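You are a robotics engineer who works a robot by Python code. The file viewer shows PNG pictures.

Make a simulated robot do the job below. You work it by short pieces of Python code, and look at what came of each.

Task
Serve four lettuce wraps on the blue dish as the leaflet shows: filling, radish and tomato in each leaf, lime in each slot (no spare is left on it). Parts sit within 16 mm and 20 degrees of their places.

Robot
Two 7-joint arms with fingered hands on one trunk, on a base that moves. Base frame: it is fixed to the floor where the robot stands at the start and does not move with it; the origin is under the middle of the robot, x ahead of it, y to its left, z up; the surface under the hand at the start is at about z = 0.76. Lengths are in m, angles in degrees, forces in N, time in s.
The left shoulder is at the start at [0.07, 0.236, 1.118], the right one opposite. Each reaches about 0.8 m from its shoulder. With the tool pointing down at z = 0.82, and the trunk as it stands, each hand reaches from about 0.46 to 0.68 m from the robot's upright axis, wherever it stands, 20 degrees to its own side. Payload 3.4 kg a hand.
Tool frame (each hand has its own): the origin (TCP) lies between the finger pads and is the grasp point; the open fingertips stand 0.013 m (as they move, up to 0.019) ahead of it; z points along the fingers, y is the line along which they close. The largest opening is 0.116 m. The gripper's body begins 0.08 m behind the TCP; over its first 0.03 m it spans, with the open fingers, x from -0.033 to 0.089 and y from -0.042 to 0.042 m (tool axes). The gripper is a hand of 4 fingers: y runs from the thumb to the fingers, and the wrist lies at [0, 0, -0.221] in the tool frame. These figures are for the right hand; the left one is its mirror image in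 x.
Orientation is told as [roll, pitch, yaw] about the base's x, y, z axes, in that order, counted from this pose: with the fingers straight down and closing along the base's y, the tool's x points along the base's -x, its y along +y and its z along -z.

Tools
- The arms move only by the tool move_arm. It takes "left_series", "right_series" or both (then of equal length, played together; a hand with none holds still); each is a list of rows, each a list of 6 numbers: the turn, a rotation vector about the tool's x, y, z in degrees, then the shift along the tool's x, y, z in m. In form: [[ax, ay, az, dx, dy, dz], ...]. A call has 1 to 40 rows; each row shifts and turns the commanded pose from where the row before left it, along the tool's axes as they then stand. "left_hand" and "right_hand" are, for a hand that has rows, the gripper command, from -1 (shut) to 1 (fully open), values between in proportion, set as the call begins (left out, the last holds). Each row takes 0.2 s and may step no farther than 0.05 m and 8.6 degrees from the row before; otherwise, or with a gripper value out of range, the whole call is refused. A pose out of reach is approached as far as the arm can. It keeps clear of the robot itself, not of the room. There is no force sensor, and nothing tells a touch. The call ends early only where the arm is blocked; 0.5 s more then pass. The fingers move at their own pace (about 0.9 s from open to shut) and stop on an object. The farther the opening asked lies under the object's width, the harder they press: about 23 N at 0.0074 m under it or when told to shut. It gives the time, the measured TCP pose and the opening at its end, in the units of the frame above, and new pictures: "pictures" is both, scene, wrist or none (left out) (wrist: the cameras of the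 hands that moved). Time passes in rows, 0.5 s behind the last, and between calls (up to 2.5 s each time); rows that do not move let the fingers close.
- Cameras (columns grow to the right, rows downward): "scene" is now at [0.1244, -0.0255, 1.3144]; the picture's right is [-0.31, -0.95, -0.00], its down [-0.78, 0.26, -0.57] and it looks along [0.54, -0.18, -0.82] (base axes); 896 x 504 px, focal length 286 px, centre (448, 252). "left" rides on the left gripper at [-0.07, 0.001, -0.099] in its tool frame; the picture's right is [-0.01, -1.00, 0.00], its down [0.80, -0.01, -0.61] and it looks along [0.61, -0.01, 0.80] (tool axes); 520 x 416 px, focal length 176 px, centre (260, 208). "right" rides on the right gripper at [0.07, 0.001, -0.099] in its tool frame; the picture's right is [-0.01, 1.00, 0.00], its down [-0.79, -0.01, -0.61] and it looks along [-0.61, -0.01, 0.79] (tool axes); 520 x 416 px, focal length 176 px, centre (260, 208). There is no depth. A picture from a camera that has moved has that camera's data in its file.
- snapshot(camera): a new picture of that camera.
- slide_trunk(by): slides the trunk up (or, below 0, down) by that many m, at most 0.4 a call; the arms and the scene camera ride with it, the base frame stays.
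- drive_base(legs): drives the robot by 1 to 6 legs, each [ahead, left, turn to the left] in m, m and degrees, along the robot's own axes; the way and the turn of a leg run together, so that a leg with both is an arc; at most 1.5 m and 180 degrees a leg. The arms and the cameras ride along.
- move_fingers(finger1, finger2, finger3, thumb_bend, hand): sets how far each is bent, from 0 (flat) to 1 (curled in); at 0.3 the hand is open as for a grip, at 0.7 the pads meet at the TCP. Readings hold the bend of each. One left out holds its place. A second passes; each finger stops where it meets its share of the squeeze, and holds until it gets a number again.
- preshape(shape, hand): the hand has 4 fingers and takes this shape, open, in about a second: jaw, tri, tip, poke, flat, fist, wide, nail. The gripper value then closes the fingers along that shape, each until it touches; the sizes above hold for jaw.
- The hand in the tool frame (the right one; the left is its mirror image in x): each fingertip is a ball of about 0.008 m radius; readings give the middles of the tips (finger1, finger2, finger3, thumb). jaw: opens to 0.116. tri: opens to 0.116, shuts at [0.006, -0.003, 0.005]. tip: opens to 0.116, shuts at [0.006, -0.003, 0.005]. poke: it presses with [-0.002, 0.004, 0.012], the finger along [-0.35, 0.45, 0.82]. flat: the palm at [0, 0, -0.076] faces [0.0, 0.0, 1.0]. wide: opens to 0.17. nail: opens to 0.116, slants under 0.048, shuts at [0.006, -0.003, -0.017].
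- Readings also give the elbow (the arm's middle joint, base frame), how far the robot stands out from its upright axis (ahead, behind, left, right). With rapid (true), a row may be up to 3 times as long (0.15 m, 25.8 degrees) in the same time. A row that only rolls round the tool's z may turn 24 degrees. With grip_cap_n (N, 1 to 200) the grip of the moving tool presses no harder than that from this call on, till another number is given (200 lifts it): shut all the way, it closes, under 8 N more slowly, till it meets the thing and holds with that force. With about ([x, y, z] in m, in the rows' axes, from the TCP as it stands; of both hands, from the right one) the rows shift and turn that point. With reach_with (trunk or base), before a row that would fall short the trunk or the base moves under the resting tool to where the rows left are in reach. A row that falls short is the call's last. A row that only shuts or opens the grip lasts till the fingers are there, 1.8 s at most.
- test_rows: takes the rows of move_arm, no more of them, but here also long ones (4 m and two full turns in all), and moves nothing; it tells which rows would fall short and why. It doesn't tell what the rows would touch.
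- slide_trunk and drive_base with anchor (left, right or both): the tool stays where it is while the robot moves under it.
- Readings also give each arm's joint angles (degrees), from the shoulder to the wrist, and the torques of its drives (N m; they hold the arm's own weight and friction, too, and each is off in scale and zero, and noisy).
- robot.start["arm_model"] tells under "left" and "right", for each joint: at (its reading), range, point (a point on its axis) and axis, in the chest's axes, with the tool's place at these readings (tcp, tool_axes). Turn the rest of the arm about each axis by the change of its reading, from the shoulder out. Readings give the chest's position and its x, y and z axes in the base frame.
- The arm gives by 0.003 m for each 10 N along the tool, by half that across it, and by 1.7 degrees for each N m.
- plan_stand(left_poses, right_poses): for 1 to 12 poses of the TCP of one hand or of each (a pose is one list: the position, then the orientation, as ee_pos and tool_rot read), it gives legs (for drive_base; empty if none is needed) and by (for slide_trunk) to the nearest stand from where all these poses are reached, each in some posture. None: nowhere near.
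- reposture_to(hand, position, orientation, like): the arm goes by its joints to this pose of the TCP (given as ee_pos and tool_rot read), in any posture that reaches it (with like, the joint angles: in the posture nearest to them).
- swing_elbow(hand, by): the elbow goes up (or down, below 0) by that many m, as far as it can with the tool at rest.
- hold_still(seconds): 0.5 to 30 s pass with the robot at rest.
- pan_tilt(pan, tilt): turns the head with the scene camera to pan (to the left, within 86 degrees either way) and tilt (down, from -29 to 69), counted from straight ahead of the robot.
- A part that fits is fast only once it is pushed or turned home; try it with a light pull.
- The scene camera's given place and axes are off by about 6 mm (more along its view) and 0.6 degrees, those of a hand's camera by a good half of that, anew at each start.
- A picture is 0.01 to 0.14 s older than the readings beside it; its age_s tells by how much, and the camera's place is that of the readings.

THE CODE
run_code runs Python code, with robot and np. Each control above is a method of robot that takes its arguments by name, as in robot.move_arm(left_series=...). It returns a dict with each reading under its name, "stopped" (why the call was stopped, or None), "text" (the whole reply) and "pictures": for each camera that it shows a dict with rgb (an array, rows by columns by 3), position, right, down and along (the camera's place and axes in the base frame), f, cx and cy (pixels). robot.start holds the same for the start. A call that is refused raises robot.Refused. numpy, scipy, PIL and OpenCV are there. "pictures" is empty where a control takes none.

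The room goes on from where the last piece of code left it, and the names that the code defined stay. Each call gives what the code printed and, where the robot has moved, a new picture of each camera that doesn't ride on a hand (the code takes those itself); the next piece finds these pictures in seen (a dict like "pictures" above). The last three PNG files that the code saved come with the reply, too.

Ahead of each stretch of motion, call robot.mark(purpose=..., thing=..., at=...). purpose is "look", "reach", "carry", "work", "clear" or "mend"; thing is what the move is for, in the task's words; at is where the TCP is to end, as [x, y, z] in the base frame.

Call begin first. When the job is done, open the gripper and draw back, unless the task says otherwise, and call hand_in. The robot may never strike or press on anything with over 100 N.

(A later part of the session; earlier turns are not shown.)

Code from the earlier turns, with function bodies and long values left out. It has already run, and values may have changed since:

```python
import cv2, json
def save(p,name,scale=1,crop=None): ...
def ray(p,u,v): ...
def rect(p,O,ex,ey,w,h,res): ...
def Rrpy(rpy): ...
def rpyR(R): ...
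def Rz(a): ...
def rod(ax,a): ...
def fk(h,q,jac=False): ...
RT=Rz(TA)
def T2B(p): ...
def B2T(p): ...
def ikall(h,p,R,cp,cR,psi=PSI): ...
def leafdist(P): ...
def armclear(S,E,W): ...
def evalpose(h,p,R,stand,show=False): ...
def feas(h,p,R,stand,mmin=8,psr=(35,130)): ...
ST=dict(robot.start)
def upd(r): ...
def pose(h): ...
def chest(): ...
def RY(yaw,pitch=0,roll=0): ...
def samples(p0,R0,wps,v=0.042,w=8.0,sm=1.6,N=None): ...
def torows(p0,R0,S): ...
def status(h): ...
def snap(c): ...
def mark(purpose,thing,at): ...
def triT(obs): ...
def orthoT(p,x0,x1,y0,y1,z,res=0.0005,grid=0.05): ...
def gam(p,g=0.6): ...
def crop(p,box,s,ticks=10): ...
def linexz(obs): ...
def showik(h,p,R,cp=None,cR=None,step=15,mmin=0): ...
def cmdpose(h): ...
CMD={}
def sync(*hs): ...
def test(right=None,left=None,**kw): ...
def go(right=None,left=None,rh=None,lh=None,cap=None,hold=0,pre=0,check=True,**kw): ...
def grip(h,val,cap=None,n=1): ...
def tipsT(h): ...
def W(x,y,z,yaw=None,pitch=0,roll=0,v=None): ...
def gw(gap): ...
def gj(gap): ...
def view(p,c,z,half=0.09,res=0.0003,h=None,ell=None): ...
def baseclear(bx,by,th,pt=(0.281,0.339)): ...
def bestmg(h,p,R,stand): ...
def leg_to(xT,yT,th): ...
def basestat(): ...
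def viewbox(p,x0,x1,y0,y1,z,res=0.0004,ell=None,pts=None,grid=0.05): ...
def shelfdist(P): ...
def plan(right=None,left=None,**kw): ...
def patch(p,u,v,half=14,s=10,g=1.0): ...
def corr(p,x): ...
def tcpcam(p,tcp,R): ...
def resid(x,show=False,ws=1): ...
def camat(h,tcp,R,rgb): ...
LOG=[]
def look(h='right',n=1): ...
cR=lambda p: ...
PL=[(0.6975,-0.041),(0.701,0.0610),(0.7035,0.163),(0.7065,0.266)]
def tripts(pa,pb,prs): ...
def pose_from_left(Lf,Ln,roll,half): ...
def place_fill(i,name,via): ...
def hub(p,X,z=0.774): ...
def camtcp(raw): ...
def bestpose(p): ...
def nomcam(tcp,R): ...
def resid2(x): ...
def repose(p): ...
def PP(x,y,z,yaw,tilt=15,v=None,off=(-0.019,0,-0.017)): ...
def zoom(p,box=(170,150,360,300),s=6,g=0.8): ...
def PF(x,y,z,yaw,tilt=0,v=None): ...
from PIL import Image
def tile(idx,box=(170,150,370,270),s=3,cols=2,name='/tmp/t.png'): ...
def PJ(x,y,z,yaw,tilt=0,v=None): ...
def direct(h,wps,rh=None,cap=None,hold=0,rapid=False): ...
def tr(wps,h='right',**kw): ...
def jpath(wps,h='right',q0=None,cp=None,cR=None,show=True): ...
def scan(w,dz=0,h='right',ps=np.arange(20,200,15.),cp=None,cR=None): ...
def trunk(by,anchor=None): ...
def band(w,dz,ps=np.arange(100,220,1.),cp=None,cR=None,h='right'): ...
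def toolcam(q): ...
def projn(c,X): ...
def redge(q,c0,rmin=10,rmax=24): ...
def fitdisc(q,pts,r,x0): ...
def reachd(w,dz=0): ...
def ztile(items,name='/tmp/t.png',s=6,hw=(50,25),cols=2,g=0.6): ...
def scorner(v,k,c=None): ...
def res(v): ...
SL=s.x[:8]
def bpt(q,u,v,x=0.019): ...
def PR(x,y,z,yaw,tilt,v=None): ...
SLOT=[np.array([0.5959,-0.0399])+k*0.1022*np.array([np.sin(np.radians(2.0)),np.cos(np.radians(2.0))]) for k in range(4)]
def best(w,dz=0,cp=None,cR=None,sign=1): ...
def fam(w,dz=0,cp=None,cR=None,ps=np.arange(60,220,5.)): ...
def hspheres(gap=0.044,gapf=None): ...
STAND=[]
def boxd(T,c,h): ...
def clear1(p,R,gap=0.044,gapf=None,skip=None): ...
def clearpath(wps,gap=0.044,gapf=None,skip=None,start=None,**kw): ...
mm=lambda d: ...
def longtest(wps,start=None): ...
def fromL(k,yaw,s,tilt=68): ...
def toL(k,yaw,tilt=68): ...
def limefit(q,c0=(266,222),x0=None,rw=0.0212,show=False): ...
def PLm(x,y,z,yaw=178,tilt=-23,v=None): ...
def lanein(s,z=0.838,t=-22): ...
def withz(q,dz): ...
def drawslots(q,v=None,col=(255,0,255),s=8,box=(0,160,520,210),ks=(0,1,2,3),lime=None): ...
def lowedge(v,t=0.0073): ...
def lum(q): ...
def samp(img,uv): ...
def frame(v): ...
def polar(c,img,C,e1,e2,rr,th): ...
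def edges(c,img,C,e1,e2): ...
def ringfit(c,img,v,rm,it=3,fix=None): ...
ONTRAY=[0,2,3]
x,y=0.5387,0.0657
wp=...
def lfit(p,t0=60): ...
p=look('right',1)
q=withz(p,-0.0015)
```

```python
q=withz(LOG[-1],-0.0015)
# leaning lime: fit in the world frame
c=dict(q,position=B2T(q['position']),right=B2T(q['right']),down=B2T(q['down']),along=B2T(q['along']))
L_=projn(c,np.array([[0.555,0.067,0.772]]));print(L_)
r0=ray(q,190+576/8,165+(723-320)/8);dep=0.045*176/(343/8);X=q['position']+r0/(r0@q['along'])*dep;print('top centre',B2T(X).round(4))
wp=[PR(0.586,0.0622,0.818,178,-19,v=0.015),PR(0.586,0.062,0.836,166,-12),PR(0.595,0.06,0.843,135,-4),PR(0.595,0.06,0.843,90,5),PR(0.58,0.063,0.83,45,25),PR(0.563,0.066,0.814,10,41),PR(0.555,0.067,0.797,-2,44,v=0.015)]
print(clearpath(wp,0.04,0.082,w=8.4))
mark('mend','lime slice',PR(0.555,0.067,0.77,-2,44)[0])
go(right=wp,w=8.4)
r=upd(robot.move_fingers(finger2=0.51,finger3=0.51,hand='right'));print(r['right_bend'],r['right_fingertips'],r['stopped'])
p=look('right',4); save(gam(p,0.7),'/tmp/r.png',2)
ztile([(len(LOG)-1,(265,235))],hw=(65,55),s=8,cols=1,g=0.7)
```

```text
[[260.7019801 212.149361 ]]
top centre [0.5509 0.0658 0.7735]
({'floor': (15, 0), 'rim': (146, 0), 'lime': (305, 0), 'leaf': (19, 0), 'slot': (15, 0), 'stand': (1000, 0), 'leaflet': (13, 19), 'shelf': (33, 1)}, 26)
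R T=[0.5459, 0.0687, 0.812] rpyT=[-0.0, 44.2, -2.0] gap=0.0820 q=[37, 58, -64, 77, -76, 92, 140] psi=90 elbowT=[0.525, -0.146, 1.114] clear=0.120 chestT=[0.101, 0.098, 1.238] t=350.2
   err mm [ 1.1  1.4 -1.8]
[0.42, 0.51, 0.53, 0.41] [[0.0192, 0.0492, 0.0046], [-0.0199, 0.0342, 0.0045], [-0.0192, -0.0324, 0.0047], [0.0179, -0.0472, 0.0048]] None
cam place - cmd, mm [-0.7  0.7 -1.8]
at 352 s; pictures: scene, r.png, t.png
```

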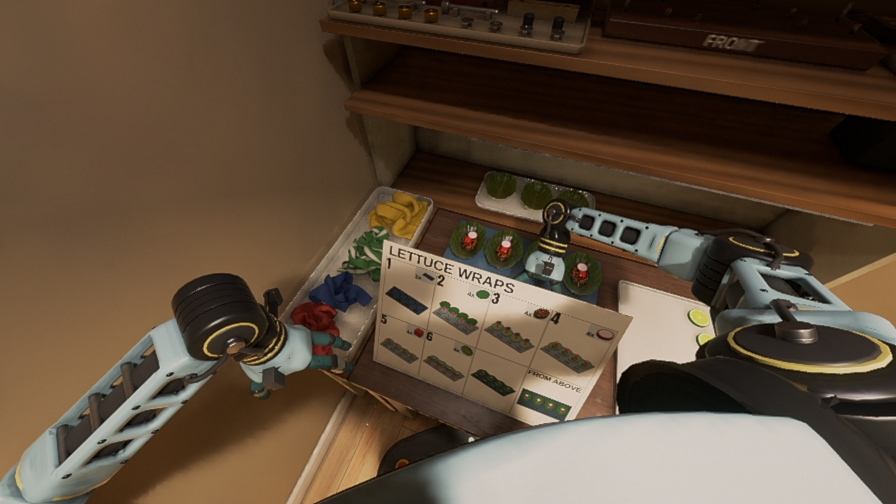

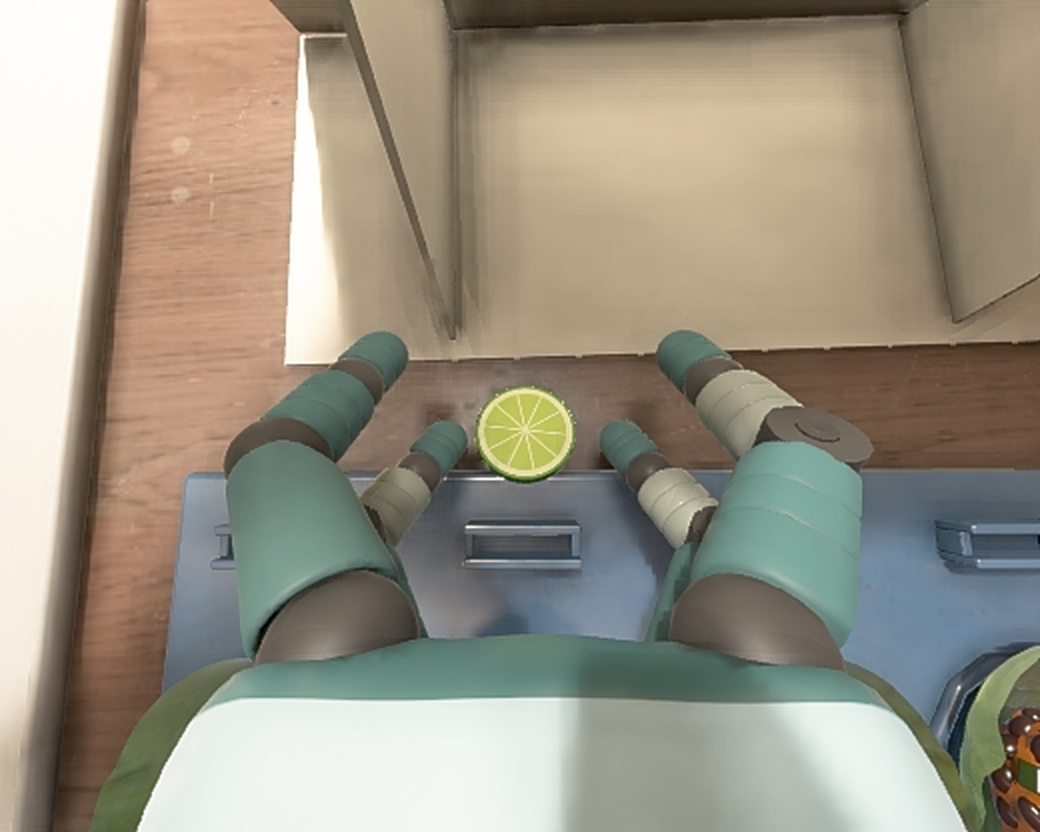

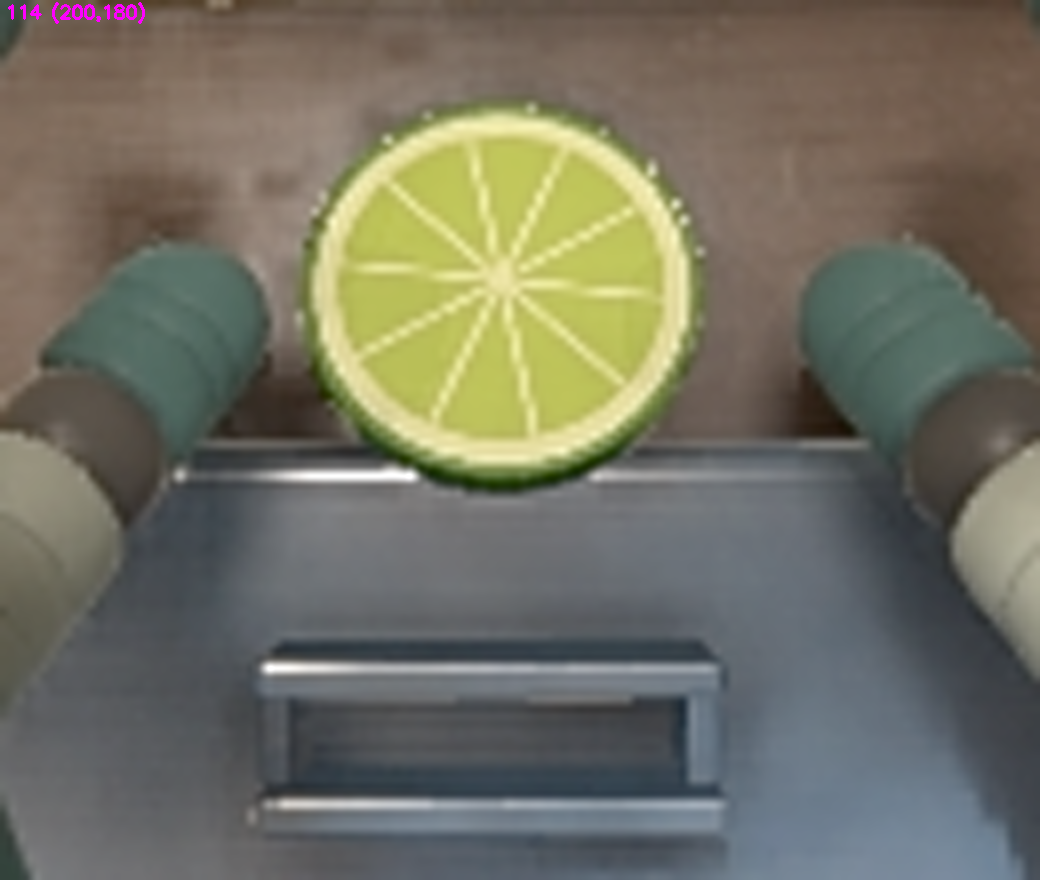

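```python
import inspect
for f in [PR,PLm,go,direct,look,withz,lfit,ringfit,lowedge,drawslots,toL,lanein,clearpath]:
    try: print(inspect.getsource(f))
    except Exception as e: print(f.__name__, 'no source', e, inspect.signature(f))
print(status())
```

```text
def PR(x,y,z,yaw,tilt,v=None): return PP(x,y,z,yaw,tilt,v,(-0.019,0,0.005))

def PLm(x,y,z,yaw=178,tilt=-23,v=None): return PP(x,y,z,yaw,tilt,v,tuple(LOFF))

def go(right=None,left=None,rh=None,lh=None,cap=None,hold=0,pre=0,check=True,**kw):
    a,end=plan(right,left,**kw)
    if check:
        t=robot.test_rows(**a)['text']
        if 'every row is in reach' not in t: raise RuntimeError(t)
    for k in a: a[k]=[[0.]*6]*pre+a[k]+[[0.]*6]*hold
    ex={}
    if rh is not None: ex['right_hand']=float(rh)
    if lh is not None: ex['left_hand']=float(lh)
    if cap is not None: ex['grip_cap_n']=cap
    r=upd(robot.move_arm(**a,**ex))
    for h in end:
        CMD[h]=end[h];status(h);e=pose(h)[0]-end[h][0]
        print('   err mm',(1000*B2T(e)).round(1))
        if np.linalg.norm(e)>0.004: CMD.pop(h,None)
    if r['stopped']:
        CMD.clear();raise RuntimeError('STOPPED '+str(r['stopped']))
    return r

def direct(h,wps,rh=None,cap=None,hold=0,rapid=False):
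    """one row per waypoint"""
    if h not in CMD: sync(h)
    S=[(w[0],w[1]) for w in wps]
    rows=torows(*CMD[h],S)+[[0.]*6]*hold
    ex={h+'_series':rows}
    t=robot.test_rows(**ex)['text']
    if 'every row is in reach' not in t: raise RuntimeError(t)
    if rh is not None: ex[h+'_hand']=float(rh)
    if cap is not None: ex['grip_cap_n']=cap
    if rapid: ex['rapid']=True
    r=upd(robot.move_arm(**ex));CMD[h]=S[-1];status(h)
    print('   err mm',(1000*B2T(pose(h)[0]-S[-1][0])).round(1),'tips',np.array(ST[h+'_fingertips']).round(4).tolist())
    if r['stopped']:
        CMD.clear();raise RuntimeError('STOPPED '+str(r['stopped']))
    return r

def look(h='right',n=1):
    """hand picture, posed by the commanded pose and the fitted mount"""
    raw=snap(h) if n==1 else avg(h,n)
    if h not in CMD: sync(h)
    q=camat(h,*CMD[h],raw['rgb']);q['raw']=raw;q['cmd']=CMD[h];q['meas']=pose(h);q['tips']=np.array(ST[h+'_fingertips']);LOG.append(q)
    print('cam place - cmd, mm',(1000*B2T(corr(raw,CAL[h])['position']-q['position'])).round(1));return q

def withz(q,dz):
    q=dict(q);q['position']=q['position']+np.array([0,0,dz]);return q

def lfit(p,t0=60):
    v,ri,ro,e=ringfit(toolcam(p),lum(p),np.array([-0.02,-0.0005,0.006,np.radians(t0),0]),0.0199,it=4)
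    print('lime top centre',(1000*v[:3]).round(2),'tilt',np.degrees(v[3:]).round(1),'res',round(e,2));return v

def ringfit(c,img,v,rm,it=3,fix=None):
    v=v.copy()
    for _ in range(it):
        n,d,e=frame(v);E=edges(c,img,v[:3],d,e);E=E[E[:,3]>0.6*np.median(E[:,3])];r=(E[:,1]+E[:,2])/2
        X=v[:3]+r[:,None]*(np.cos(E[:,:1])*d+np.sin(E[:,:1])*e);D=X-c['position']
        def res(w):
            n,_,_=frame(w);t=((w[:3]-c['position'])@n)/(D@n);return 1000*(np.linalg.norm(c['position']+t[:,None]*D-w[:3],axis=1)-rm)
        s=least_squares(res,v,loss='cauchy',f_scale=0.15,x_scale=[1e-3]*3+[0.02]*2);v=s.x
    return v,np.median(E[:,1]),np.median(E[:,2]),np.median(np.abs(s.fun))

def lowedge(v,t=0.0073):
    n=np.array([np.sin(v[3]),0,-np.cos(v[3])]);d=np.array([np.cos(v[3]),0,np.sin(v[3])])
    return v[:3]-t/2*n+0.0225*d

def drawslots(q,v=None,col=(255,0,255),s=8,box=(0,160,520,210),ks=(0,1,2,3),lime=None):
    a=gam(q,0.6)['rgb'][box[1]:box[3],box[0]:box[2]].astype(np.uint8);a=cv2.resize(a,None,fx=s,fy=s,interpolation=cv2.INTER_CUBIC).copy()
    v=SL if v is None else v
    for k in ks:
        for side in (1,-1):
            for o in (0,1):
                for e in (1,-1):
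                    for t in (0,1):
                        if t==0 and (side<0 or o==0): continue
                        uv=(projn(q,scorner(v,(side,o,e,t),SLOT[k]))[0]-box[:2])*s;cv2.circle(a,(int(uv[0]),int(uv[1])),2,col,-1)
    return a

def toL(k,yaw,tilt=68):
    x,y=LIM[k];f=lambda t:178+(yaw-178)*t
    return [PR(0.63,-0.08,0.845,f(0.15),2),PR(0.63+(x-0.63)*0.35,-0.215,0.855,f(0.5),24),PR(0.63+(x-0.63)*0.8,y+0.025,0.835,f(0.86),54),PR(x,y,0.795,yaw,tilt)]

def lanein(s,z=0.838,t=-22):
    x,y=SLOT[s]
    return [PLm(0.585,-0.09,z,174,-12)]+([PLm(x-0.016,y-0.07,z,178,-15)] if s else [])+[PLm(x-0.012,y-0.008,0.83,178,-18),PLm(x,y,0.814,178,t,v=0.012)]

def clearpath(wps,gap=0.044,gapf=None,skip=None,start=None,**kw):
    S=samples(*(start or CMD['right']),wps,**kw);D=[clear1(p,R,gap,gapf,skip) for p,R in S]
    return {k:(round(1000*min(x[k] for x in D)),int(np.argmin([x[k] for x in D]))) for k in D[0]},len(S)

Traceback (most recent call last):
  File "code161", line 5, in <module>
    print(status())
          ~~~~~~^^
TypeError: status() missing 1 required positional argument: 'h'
at 352 s; pictures: none, as the robot has not moved
```

```python
status('right')
print(len(LOG))
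q=look('right',4)
save('a.png',cv2.resize(gam(q,0.7)['rgb'].astype(np.uint8),None,fx=2,fy=2,interpolation=cv2.INTER_CUBIC)) if False else None
from PIL import Image
Image.fromarray(cv2.resize(gam(q,0.7)['rgb'].astype(np.uint8),None,fx=2.2,fy=2.2,interpolation=cv2.INTER_CUBIC)).save('a.png')
```

```text
R T=[0.5459, 0.0685, 0.812] rpyT=[-0.0, 44.2, -2.1] gap=0.0820 q=[37, 58, -64, 77, -76, 92, 140] psi=90 elbowT=[0.525, -0.146, 1.114] clear=0.120 chestT=[0.101, 0.098, 1.238] t=351.6
115
cam place - cmd, mm [-0.7  0.7 -1.8]
at 352 s; pictures: a.png
```

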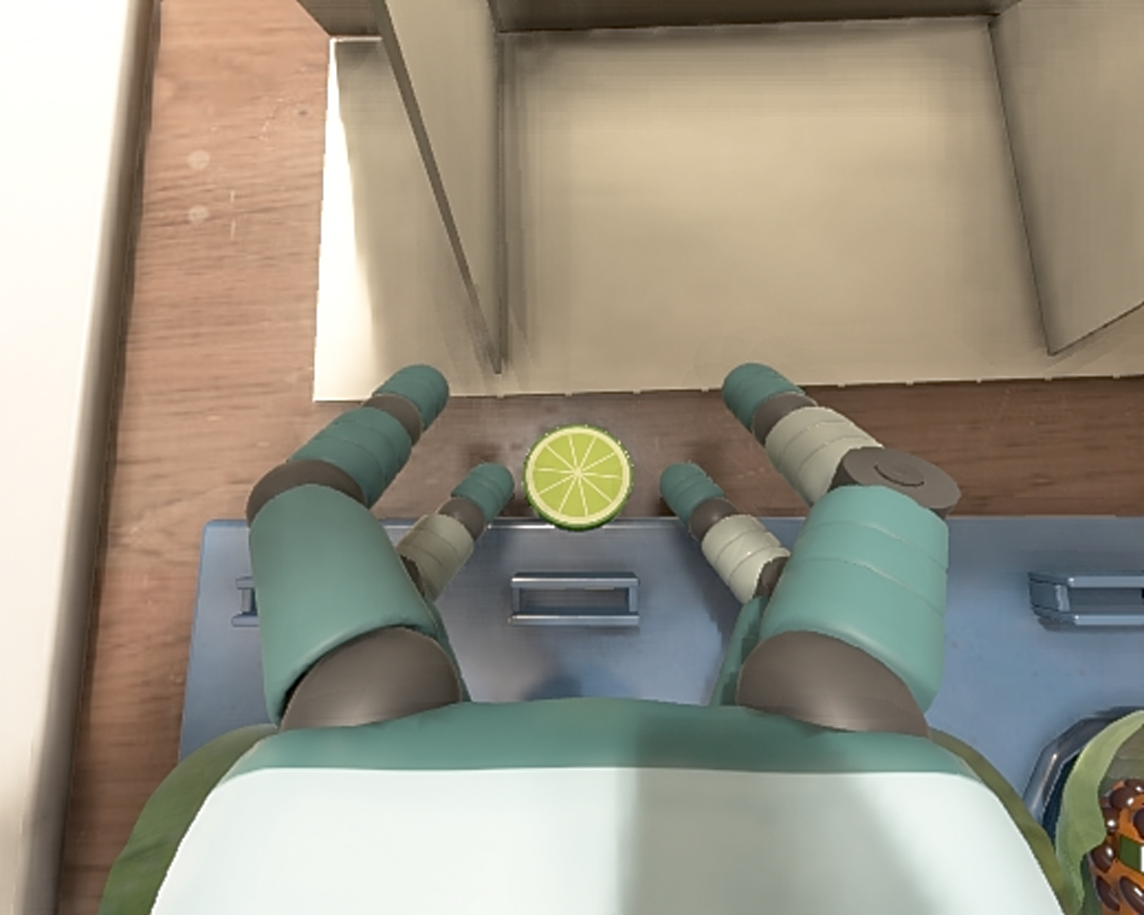

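```python
for i in (114,115):
    q=withz(LOG[i],-0.0015)
    c=toolcam(q)
    P,R=q['cmd']
    X=T2B([0.551,0.066,0.7735]);x=R.T@(X-P)
    for t0 in (44,60):
        v,ri,ro,e=ringfit(c,lum(q),np.array([*x,np.radians(t0),0]),0.0199,it=5)
        n,d,ee=frame(v)
        print(i,t0,'top centre T',B2T(P+R@v[:3]).round(4),'n T',B2T(R@n).round(3),'tilt',np.degrees(v[3:]).round(1),ri,ro,round(e,2))
print(tipsT('right'))
q=withz(LOG[115],-0.0015)
a=gam(q,0.7)['rgb'][180:300,200:330].astype(np.uint8)
Image.fromarray(cv2.resize(a,None,fx=8,fy=8,interpolation=cv2.INTER_CUBIC)).save('a.png')
```

```text
114 44 top centre T [0.5486 0.0654 0.7741] n T [-0.296  0.004  0.955] tilt [61.2 -0.4] 0.018549999999999973 0.021249999999999956 0.05
114 60 top centre T [0.5486 0.0654 0.7741] n T [-0.296  0.004  0.955] tilt [61.2 -0.4] 0.018549999999999973 0.021249999999999956 0.06
115 44 top centre T [0.5486 0.0654 0.7741] n T [-0.296  0.005  0.955] tilt [61.2 -0.3] 0.018549999999999973 0.021249999999999956 0.05
115 60 top centre T [0.5486 0.0654 0.7741] n T [-0.296  0.005  0.955] tilt [61.2 -0.3] 0.018549999999999973 0.021249999999999956 0.06
[[0.5308 0.1183 0.8221]
 [0.5583 0.1023 0.7949]
 [0.5552 0.0358 0.7952]
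 [0.528  0.0219 0.821 ]]
at 352 s; pictures: a.png
```

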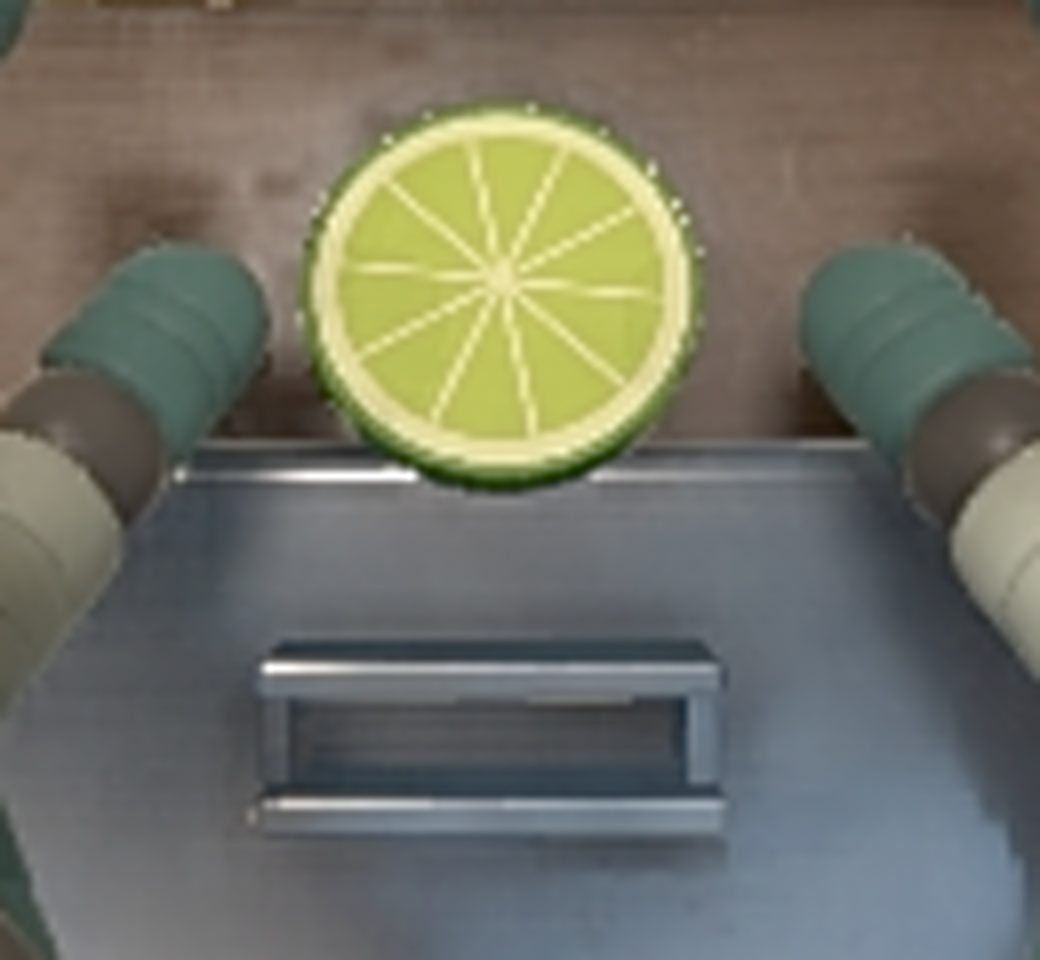

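```python
for t in (44,46,48,50):
    wps=[PR(0.5496,0.0654,0.7722,-2,t,v=0.012)]
    a,end=plan(wps)
    print(t,robot.test_rows(**a)['text'][:200])
    print(clearpath(wps,0.052,0.08))
    p,R=wps[0][:2];Wr=p-0.221*R[:,2];print('wrist',B2T(Wr).round(3),shelfdist(Wr[None]))
print(robot.start['arm_model']['right'] if False else '')
print([ (j['range']) for j in robot.start['arm_model']['right']['joints']] if 'joints' in robot.start['arm_model']['right'] else robot.start['arm_model']['right'].keys())
print({k:v for k,v in ST.items() if 'right' in k})
```

```text
44 every row is in reach
right fingertips at the last pose, as now bent (base frame): [[0.535, 0.049, 0.798], [0.56, 0.031, 0.771], [0.549, -0.036, 0.771], [0.52, -0.047, 0.797]]
({'floor': (4, 3), 'rim': (143, 3), 'lime': (320, 3), 'leaf': (30, 3), 'slot': (17, 3), 'stand': (1000, 0), 'leaflet': (6, 3), 'shelf': (68, 0)}, 4)
wrist [0.693 0.06  0.948] [0.13637889]
46 every row is in reach
right fingertips at the last pose, as now bent (base frame): [[0.536, 0.049, 0.798], [0.56, 0.031, 0.771], [0.549, -0.036, 0.771], [0.521, -0.047, 0.798]]
({'floor': (4, 3), 'rim': (143, 3), 'lime': (319, 3), 'leaf': (27, 3), 'slot': (16, 3), 'stand': (1000, 0), 'leaflet': (7, 3), 'shelf': (68, 0)}, 4)
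wrist [0.699 0.06  0.943] [0.13945074]
48 every row is in reach
right fingertips at the last pose, as now bent (base frame): [[0.537, 0.049, 0.799], [0.56, 0.031, 0.771], [0.549, -0.036, 0.771], [0.522, -0.047, 0.799]]
({'floor': (4, 3), 'rim': (142, 3), 'lime': (319, 3), 'leaf': (23, 3), 'slot': (15, 3), 'stand': (1000, 0), 'leaflet': (8, 3), 'shelf': (68, 0)}, 4)
wrist [0.705 0.06  0.938] [0.14313879]
50 every row is in reach
right fingertips at the last pose, as now bent (base frame): [[0.538, 0.049, 0.8], [0.56, 0.031, 0.771], [0.549, -0.036, 0.771], [0.523, -0.047, 0.8]]
({'floor': (4, 3), 'rim': (142, 3), 'lime': (319, 3), 'leaf': (20, 3), 'slot': (14, 3), 'stand': (1000, 0), 'leaflet': (9, 3), 'shelf': (69, 0)}, 4)
wrist [0.71  0.06  0.932] [0.14739252]

dict_keys(['at', 'range', 'point', 'axis', 'slides', 'tcp', 'tool_axes'])
{'right_ee_pos': [0.5502, -0.0014, 0.812], 'right_tool_rot': [0.0, 44.2, -9.4], 'right_finger_gap': 0.082, 'right_shape': 'fingers', 'right_bend': [0.42, 0.51, 0.53, 0.41], 'right_fingertips': [[0.0192, 0.0492, 0.0046], [-0.0199, 0.0342, 0.0045], [-0.0192, -0.0324, 0.0047], [0.0179, -0.0472, 0.0048]], 'right_joint angles': [37.2, 58.1, -63.7, 77.2, -75.6, 91.5, 140.2], 'right_joint torques': [8.61, 6.27, 3.34, 2.0, 0.48, 0.32, 0.05], 'right_elbow': [0.5022, -0.2114, 1.1137], "right joints allow a turn about the tool's z of": [30.0, -310.0]}
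at 352 s; pictures: scene
```

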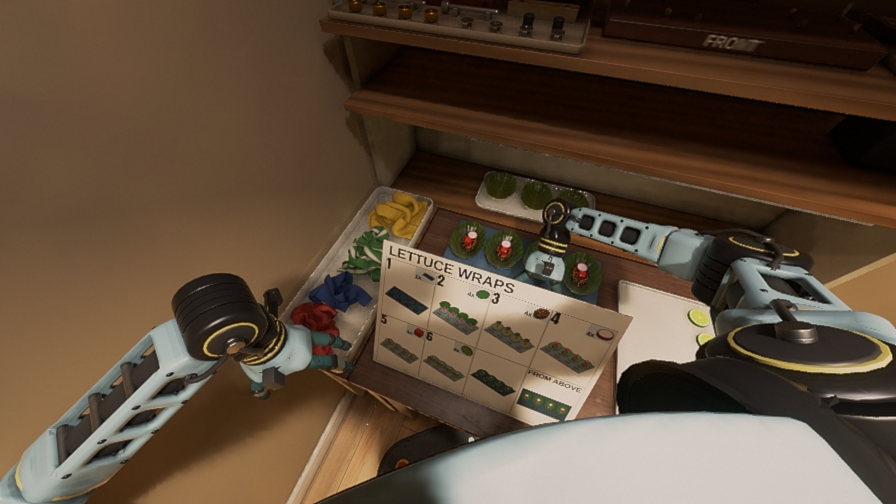

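```python
wps=[PR(0.5496,0.0654,0.7720,-2,49,v=0.012)]
mark('mend','fallen lime slice',wps[0][0])
go(right=wps,cap=6,hold=1)
print(tipsT('right'))
q=look('right',3)
q=withz(q,-0.0015);c=toolcam(q);P,R=q['cmd']
v,ri,ro,e=ringfit(c,lum(q),np.array([-0.0185,0,0.003,np.radians(66),0]),0.0199,it=5)
n,d,ee=frame(v);print('tool',(1000*v[:3]).round(2),np.degrees(v[3:]).round(1),'T',B2T(P+R@v[:3]).round(4),e)
v=lfit(LOG[-1],66)
a=gam(q,0.7)['rgb'][150:300,180:350].astype(np.uint8)
Image.fromarray(cv2.resize(a,None,fx=6,fy=6,interpolation=cv2.INTER_CUBIC)).save('a.png')
```

```text
R T=[0.5418, 0.0653, 0.7887] rpyT=[0.0, 49.1, -1.9] gap=0.0820 q=[37, 52, -65, 66, -74, 94, 134] psi=89 elbowT=[0.523, -0.124, 1.093] clear=0.103 chestT=[0.101, 0.098, 1.238] t=353.3
   err mm [ 0.9 -0.4 -0.9]
[[0.5274 0.115  0.8002]
 [0.5526 0.0991 0.7707]
 [0.5492 0.0305 0.7714]
 [0.5249 0.0186 0.7991]]
cam place - cmd, mm [-0.9  0.3 -1.7]
tool [-17.1    0.08   3.91] [66.5 -0.2] T [0.5492 0.0655 0.7742] 0.04393497543184188
lime top centre [-15.96   0.08   2.92] tilt [66.5 -0.2] res 0.03
at 353 s; pictures: scene, a.png
```

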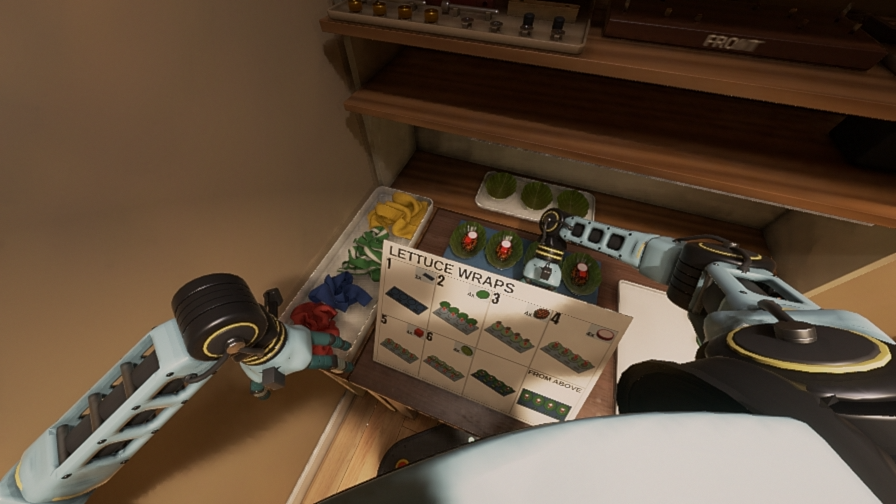

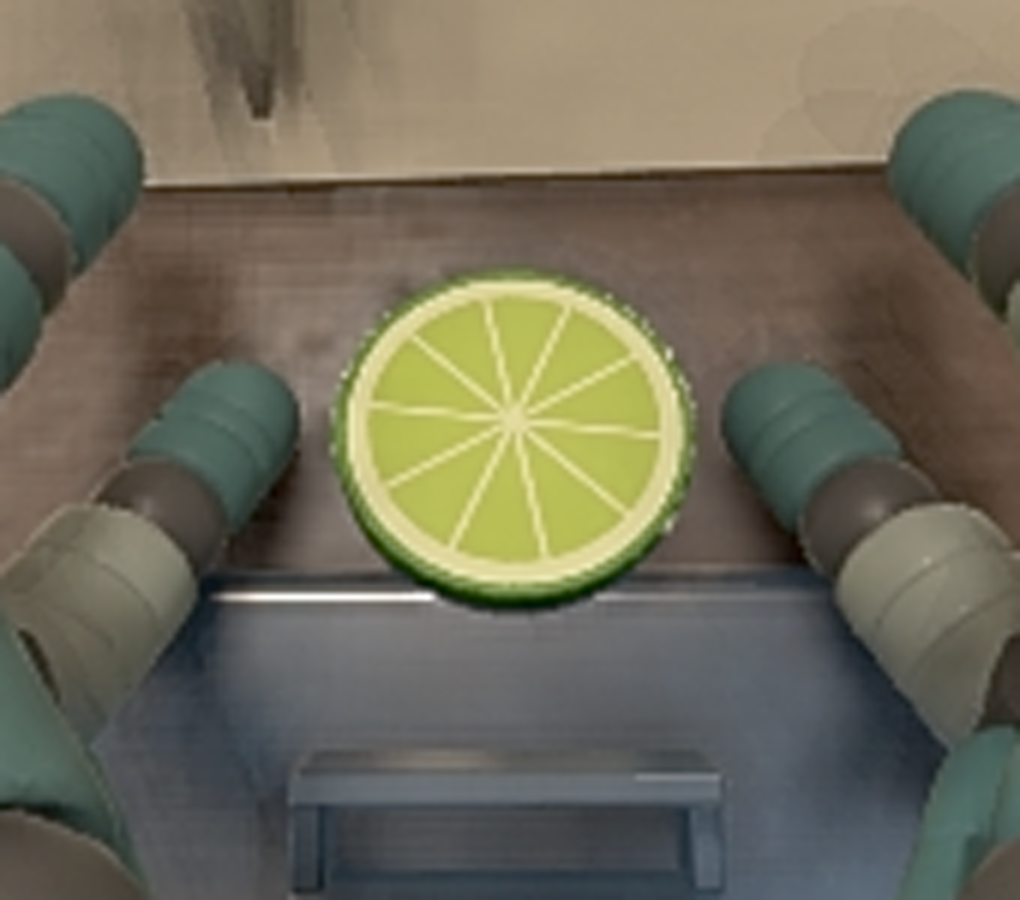

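```python
r=upd(robot.move_fingers(finger2=0.60,finger3=0.60,hand='right'))
print(ST['right_bend'],ST['right_fingertips'],ST['time_s'],r['stopped'])
q=look('right',2);v=lfit(q,66)
n,d,ee=frame(v);m=v[:3]-0.0036*n-np.array([-0.019,0,0.005]);print('mid - balls: n %.2f d %.2f y %.2f'%(1000*m@n,1000*m@d,1000*m[1]))
a=gam(q,0.7)['rgb'][150:300,180:350].astype(np.uint8)
Image.fromarray(cv2.resize(a,None,fx=6,fy=6,interpolation=cv2.INTER_CUBIC)).save('a.png')
print(r['text'][:1500])
```

```text
[0.42, 0.55, 0.56, 0.41] [[0.0192, 0.0492, 0.0046], [-0.019, 0.03, 0.0049], [-0.0187, -0.0287, 0.0056], [0.0179, -0.0472, 0.0048]] 354.4 None
cam place - cmd, mm [-0.8  0.2 -1.6]
lime top centre [-16.84   0.24   4.23] tilt [65.2 -0.2] res 0.03
mid - balls: n -1.32 d 0.21 y 0.26
time_s: 354.4
left_ee_pos: [0.2954, 0.3793, 0.9301]
left_tool_rot: [0.1, 0.0, 31.4]
left_finger_gap: 0.1159
left_shape: jaw
left_bend: [0.3, 0.3, 0.3, 0.3]
left_fingertips: [[-0.0186, 0.0664, 0.0055], [0.0192, 0.066, 0.0049], [0.0188, -0.066, 0.0052], [-0.0189, -0.0664, 0.0043]]
left_joint angles: [24.0, 44.6, -44.1, 137.3, -126.8, 111.9, -23.3]
left_joint torques: [5.92, 2.17, 4.94, 2.99, -0.06, -0.01, -0.08]
left_elbow: [0.0449, 0.5252, 1.0556]
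right_ee_pos: [0.5458, -0.0042, 0.7889]
right_tool_rot: [0.0, 49.1, -9.2]
right_finger_gap: 0.082
right_shape: fingers
right_bend: [0.42, 0.55, 0.56, 0.41]
right_fingertips: [[0.0192, 0.0492, 0.0046], [-0.019, 0.03, 0.0049], [-0.0187, -0.0287, 0.0056], [0.0179, -0.0472, 0.0048]]
right_joint angles: [36.8, 52.1, -64.8, 66.0, -74.4, 94.2, 134.3]
right_joint torques: [8.75, 6.53, 2.93, 1.66, 0.48, 0.37, 0.02]
right_elbow: [0.5026, -0.1899, 1.0931]
trunk travel left (down, up): [-0.744, 0.196]
robot x, y, heading: [0.1111, 0.0828, 31.3]
stands out: [0.507, 0.263, 0.488, 0.506]
chest position: [0.1128, 0.0845, 1.2375]
chest axes: [[0.855, 0.5186, -0.002], [-0.5186, 0.855, 0.0006], [0.002, 0.0006, 1.0]]
head pan, tilt: [-18.1, 55.0]
at 354 s; pictures: scene, a.png
```

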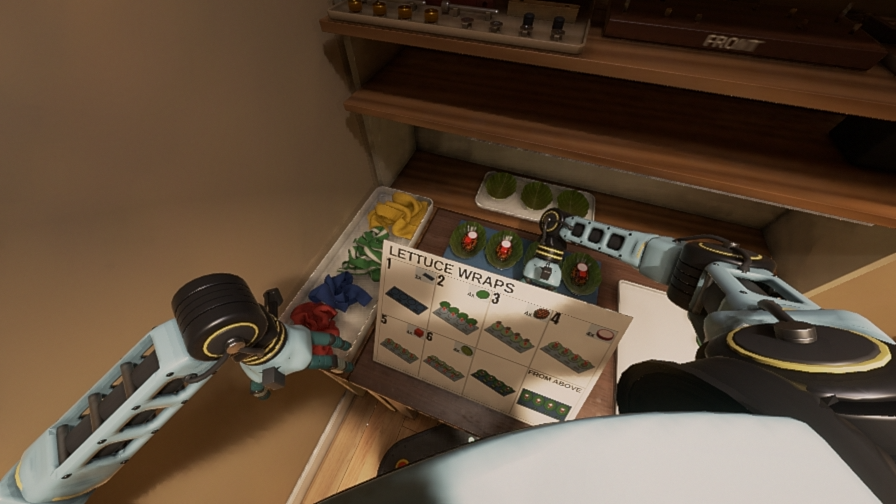

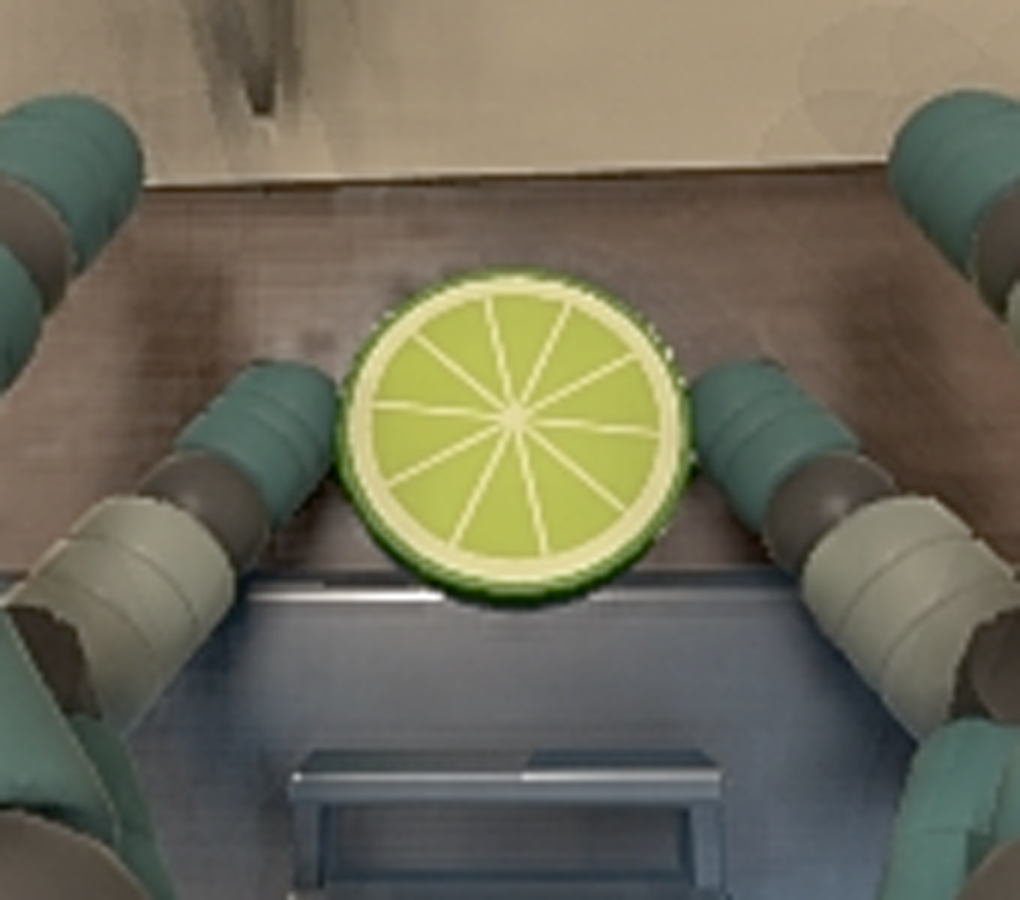

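```python
VL=v.copy();LOFF=lowedge(v);print(LOFF)
def limeclear(wps,v,start=None,**kw):
    S=samples(*(start or CMD['right']),wps,**kw);n,d,e=frame(v);th=np.linspace(0,2*np.pi,24,endpoint=False)
    ring=np.concatenate([v[:3]-k*n+0.0225*(np.cos(th)[:,None]*d+np.sin(th)[:,None]*e) for k in (0,0.007)]);out=[]
    for p,R in S:
        B=p+ring@R.T;T=B@RT;dd={}
        dd['slot']=min(boxd(T,(c[0],c[1],0.778),(0.0085,0.0235,0.0066)).min() for c in SLOT)
        L=[]
        for c in PL:
            ee=np.hypot((T[:,0]-c[0])/0.062,(T[:,1]-c[1])/0.049);rr=np.hypot(T[:,0]-c[0],T[:,1]-c[1]);o=rr*(1-1/np.maximum(ee,1e-6))
            L.append(np.hypot(np.maximum(0,o),np.maximum(0,T[:,2]-0.805)).min())
        dd['leaf']=min(L);dd['leaflet']=leafdist(B).min();dd['zmin']=T[:,2].min()-0.76
        L=[np.hypot(np.maximum(0,np.hypot(T[:,1]-SLOT[k][1],T[:,2]-0.794)-0.0225),np.maximum(0,np.abs(T[:,0]-SLOT[k][0])-0.006)).min() for k in STAND]
        dd['stand']=min(L) if L else 1
        out.append(dd)
    return {k:(round(1000*min(x[k] for x in out)),int(np.argmin([x[k] for x in out]))) for k in out[0]}
w1=[PR(0.551,0.0654,0.797,-2,49,v=0.012)]
w2=[PR(0.559,0.066,0.815,10,45),PR(0.578,0.063,0.83,45,27),PR(0.595,0.06,0.84,90,5),PR(0.59,0.06,0.84,135,-6),PR(0.578,0.0622,0.834,168,-16),PLm(0.592,0.0622,0.803,178,-24,v=0.012)]
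print(clearpath(w1+w2,0.044,0.08,w=8.4));print(limeclear(w1+w2,v,w=8.4));print(limeclear(w2,v,start=w1[0][:2],w=8.4))
a,end=plan(w1+w2,w=8.4);print(len(a['right_series']),robot.test_rows(**a)['text'][:300])
print(STAND,ONTRAY,SL)
```

```text
[-0.01070769  0.00024425  0.02618773]
({'floor': (8, 0), 'rim': (144, 0), 'lime': (308, 25), 'leaf': (18, 22), 'slot': (17, 0), 'stand': (1000, 0), 'leaflet': (9, 0), 'shelf': (16, 26)}, 27)
{'slot': (18, 1), 'leaf': (34, 14), 'leaflet': (17, 0), 'zmin': (5, 0), 'stand': (1000, 0)}
{'slot': (18, 24), 'leaf': (34, 12), 'leaflet': (23, 0), 'zmin': (30, 0), 'stand': (1000, 0)}
27 every row is in reach
right fingertips at the last pose, as now bent (base frame): [[0.623, -0.066, 0.809], [0.592, -0.042, 0.825], [0.602, 0.016, 0.825], [0.638, 0.03, 0.81]]
[] [0, 2, 3] [ 0.59590687 -0.03986779 -2.22472118  0.0102787   0.00298877  0.04698046
  0.77154943  0.78461529]
at 354 s; pictures: scene
```

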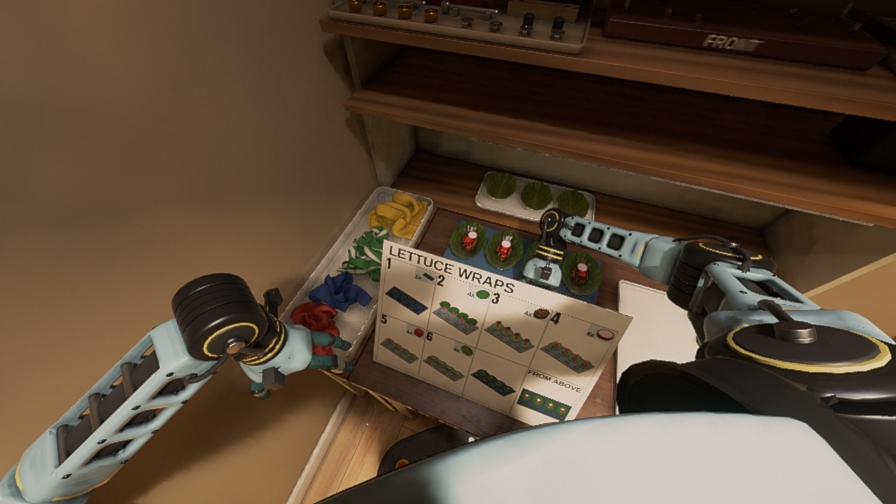

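```python
mark('carry','lime slice to slot 2',w2[-1][0])
go(right=w1)
def lchk(t0=66,n_=2):
    q=look('right',n_);v=lfit(q,t0)
    n,d,ee=frame(v);m=v[:3]-0.0036*n-np.array([-0.019,0,0.005]);print('mid - balls: n %.2f d %.2f y %.2f'%(1000*m@n,1000*m@d,1000*m[1]),ST['right_bend'],ST['right_fingertips'][1:3])
    a=gam(q,0.7)['rgb'][130:300,170:360].astype(np.uint8)
    Image.fromarray(cv2.resize(a,None,fx=5,fy=5,interpolation=cv2.INTER_CUBIC)).save('a.png');return q,v
q,v=lchk()
```

```text
R T=[0.5424, 0.0671, 0.8136] rpyT=[0.0, 49.0, -2.0] gap=0.0820 q=[38, 55, -64, 71, -73, 96, 137] psi=88 elbowT=[0.526, -0.137, 1.103] clear=0.116 chestT=[0.101, 0.098, 1.238] t=355.6
   err mm [ 0.1  1.4 -1. ]
cam place - cmd, mm [-0.3  1.  -2.1]
lime top centre [-17.55   0.51   5.07] tilt [63.9 -0.1] res 0.05
mid - balls: n -2.33 d 0.70 y 0.52 [0.42, 0.55, 0.56, 0.41] [[-0.019, 0.03, 0.0049], [-0.0187, -0.0287, 0.0056]]
at 356 s; pictures: scene, a.png
```

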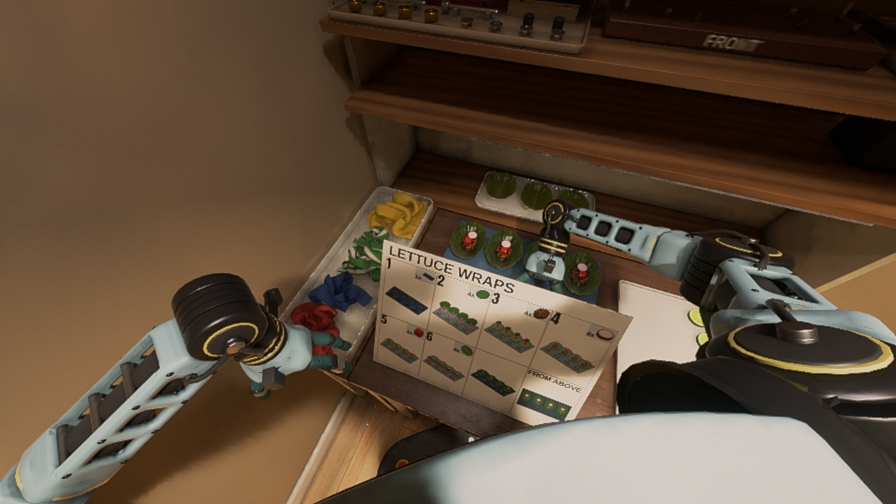

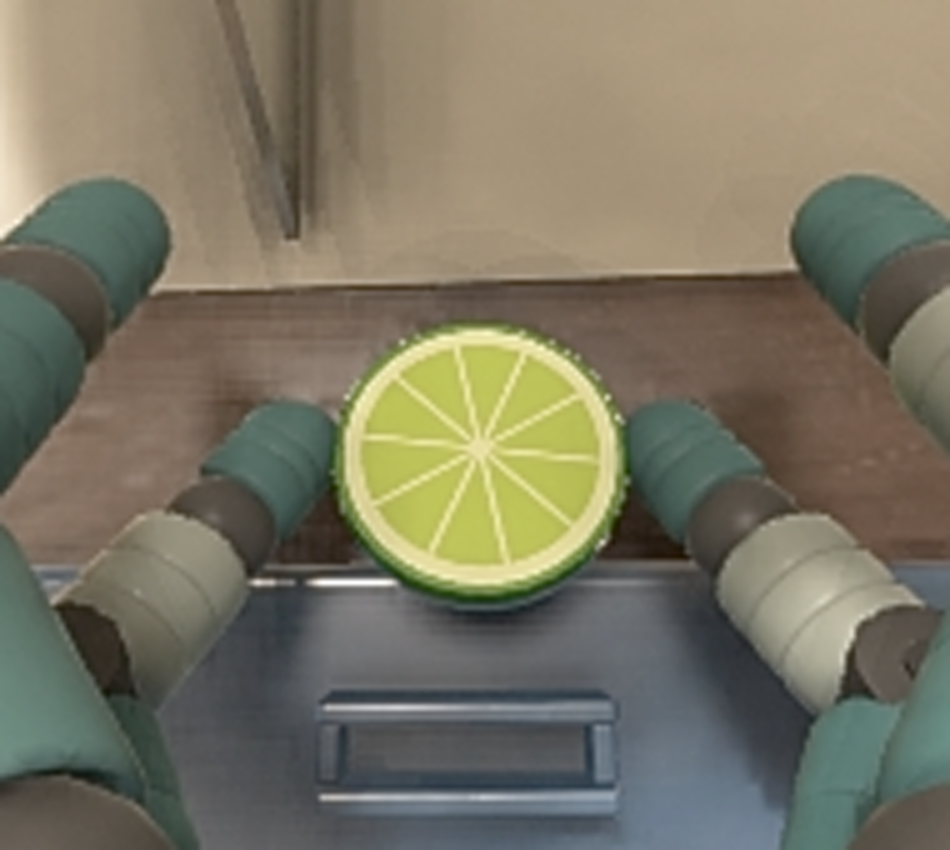

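```python
q,v=lchk(64,4)
print(q['raw'].keys() if isinstance(q['raw'],dict) else None)
ztile([(116,(266,220)),(117,(266,220)),(118,(266,220)),(119,(266,220))],'b.png',s=6,hw=(55,36),g=0.7)
r=robot.snapshot(camera='right');print(r['text'][:300])
```

```text
cam place - cmd, mm [-0.3  1.  -2.1]
lime top centre [-17.56   0.51   5.07] tilt [64.  -0.1] res 0.05
mid - balls: n -2.34 d 0.70 y 0.52 [0.42, 0.55, 0.56, 0.41] [[-0.019, 0.03, 0.0049], [-0.0187, -0.0287, 0.0056]]
dict_keys(['position', 'right', 'down', 'along', 'f', 'cx', 'cy', 'age_s', 'rgb'])
taken
at 356 s; pictures: a.png, b.png
```

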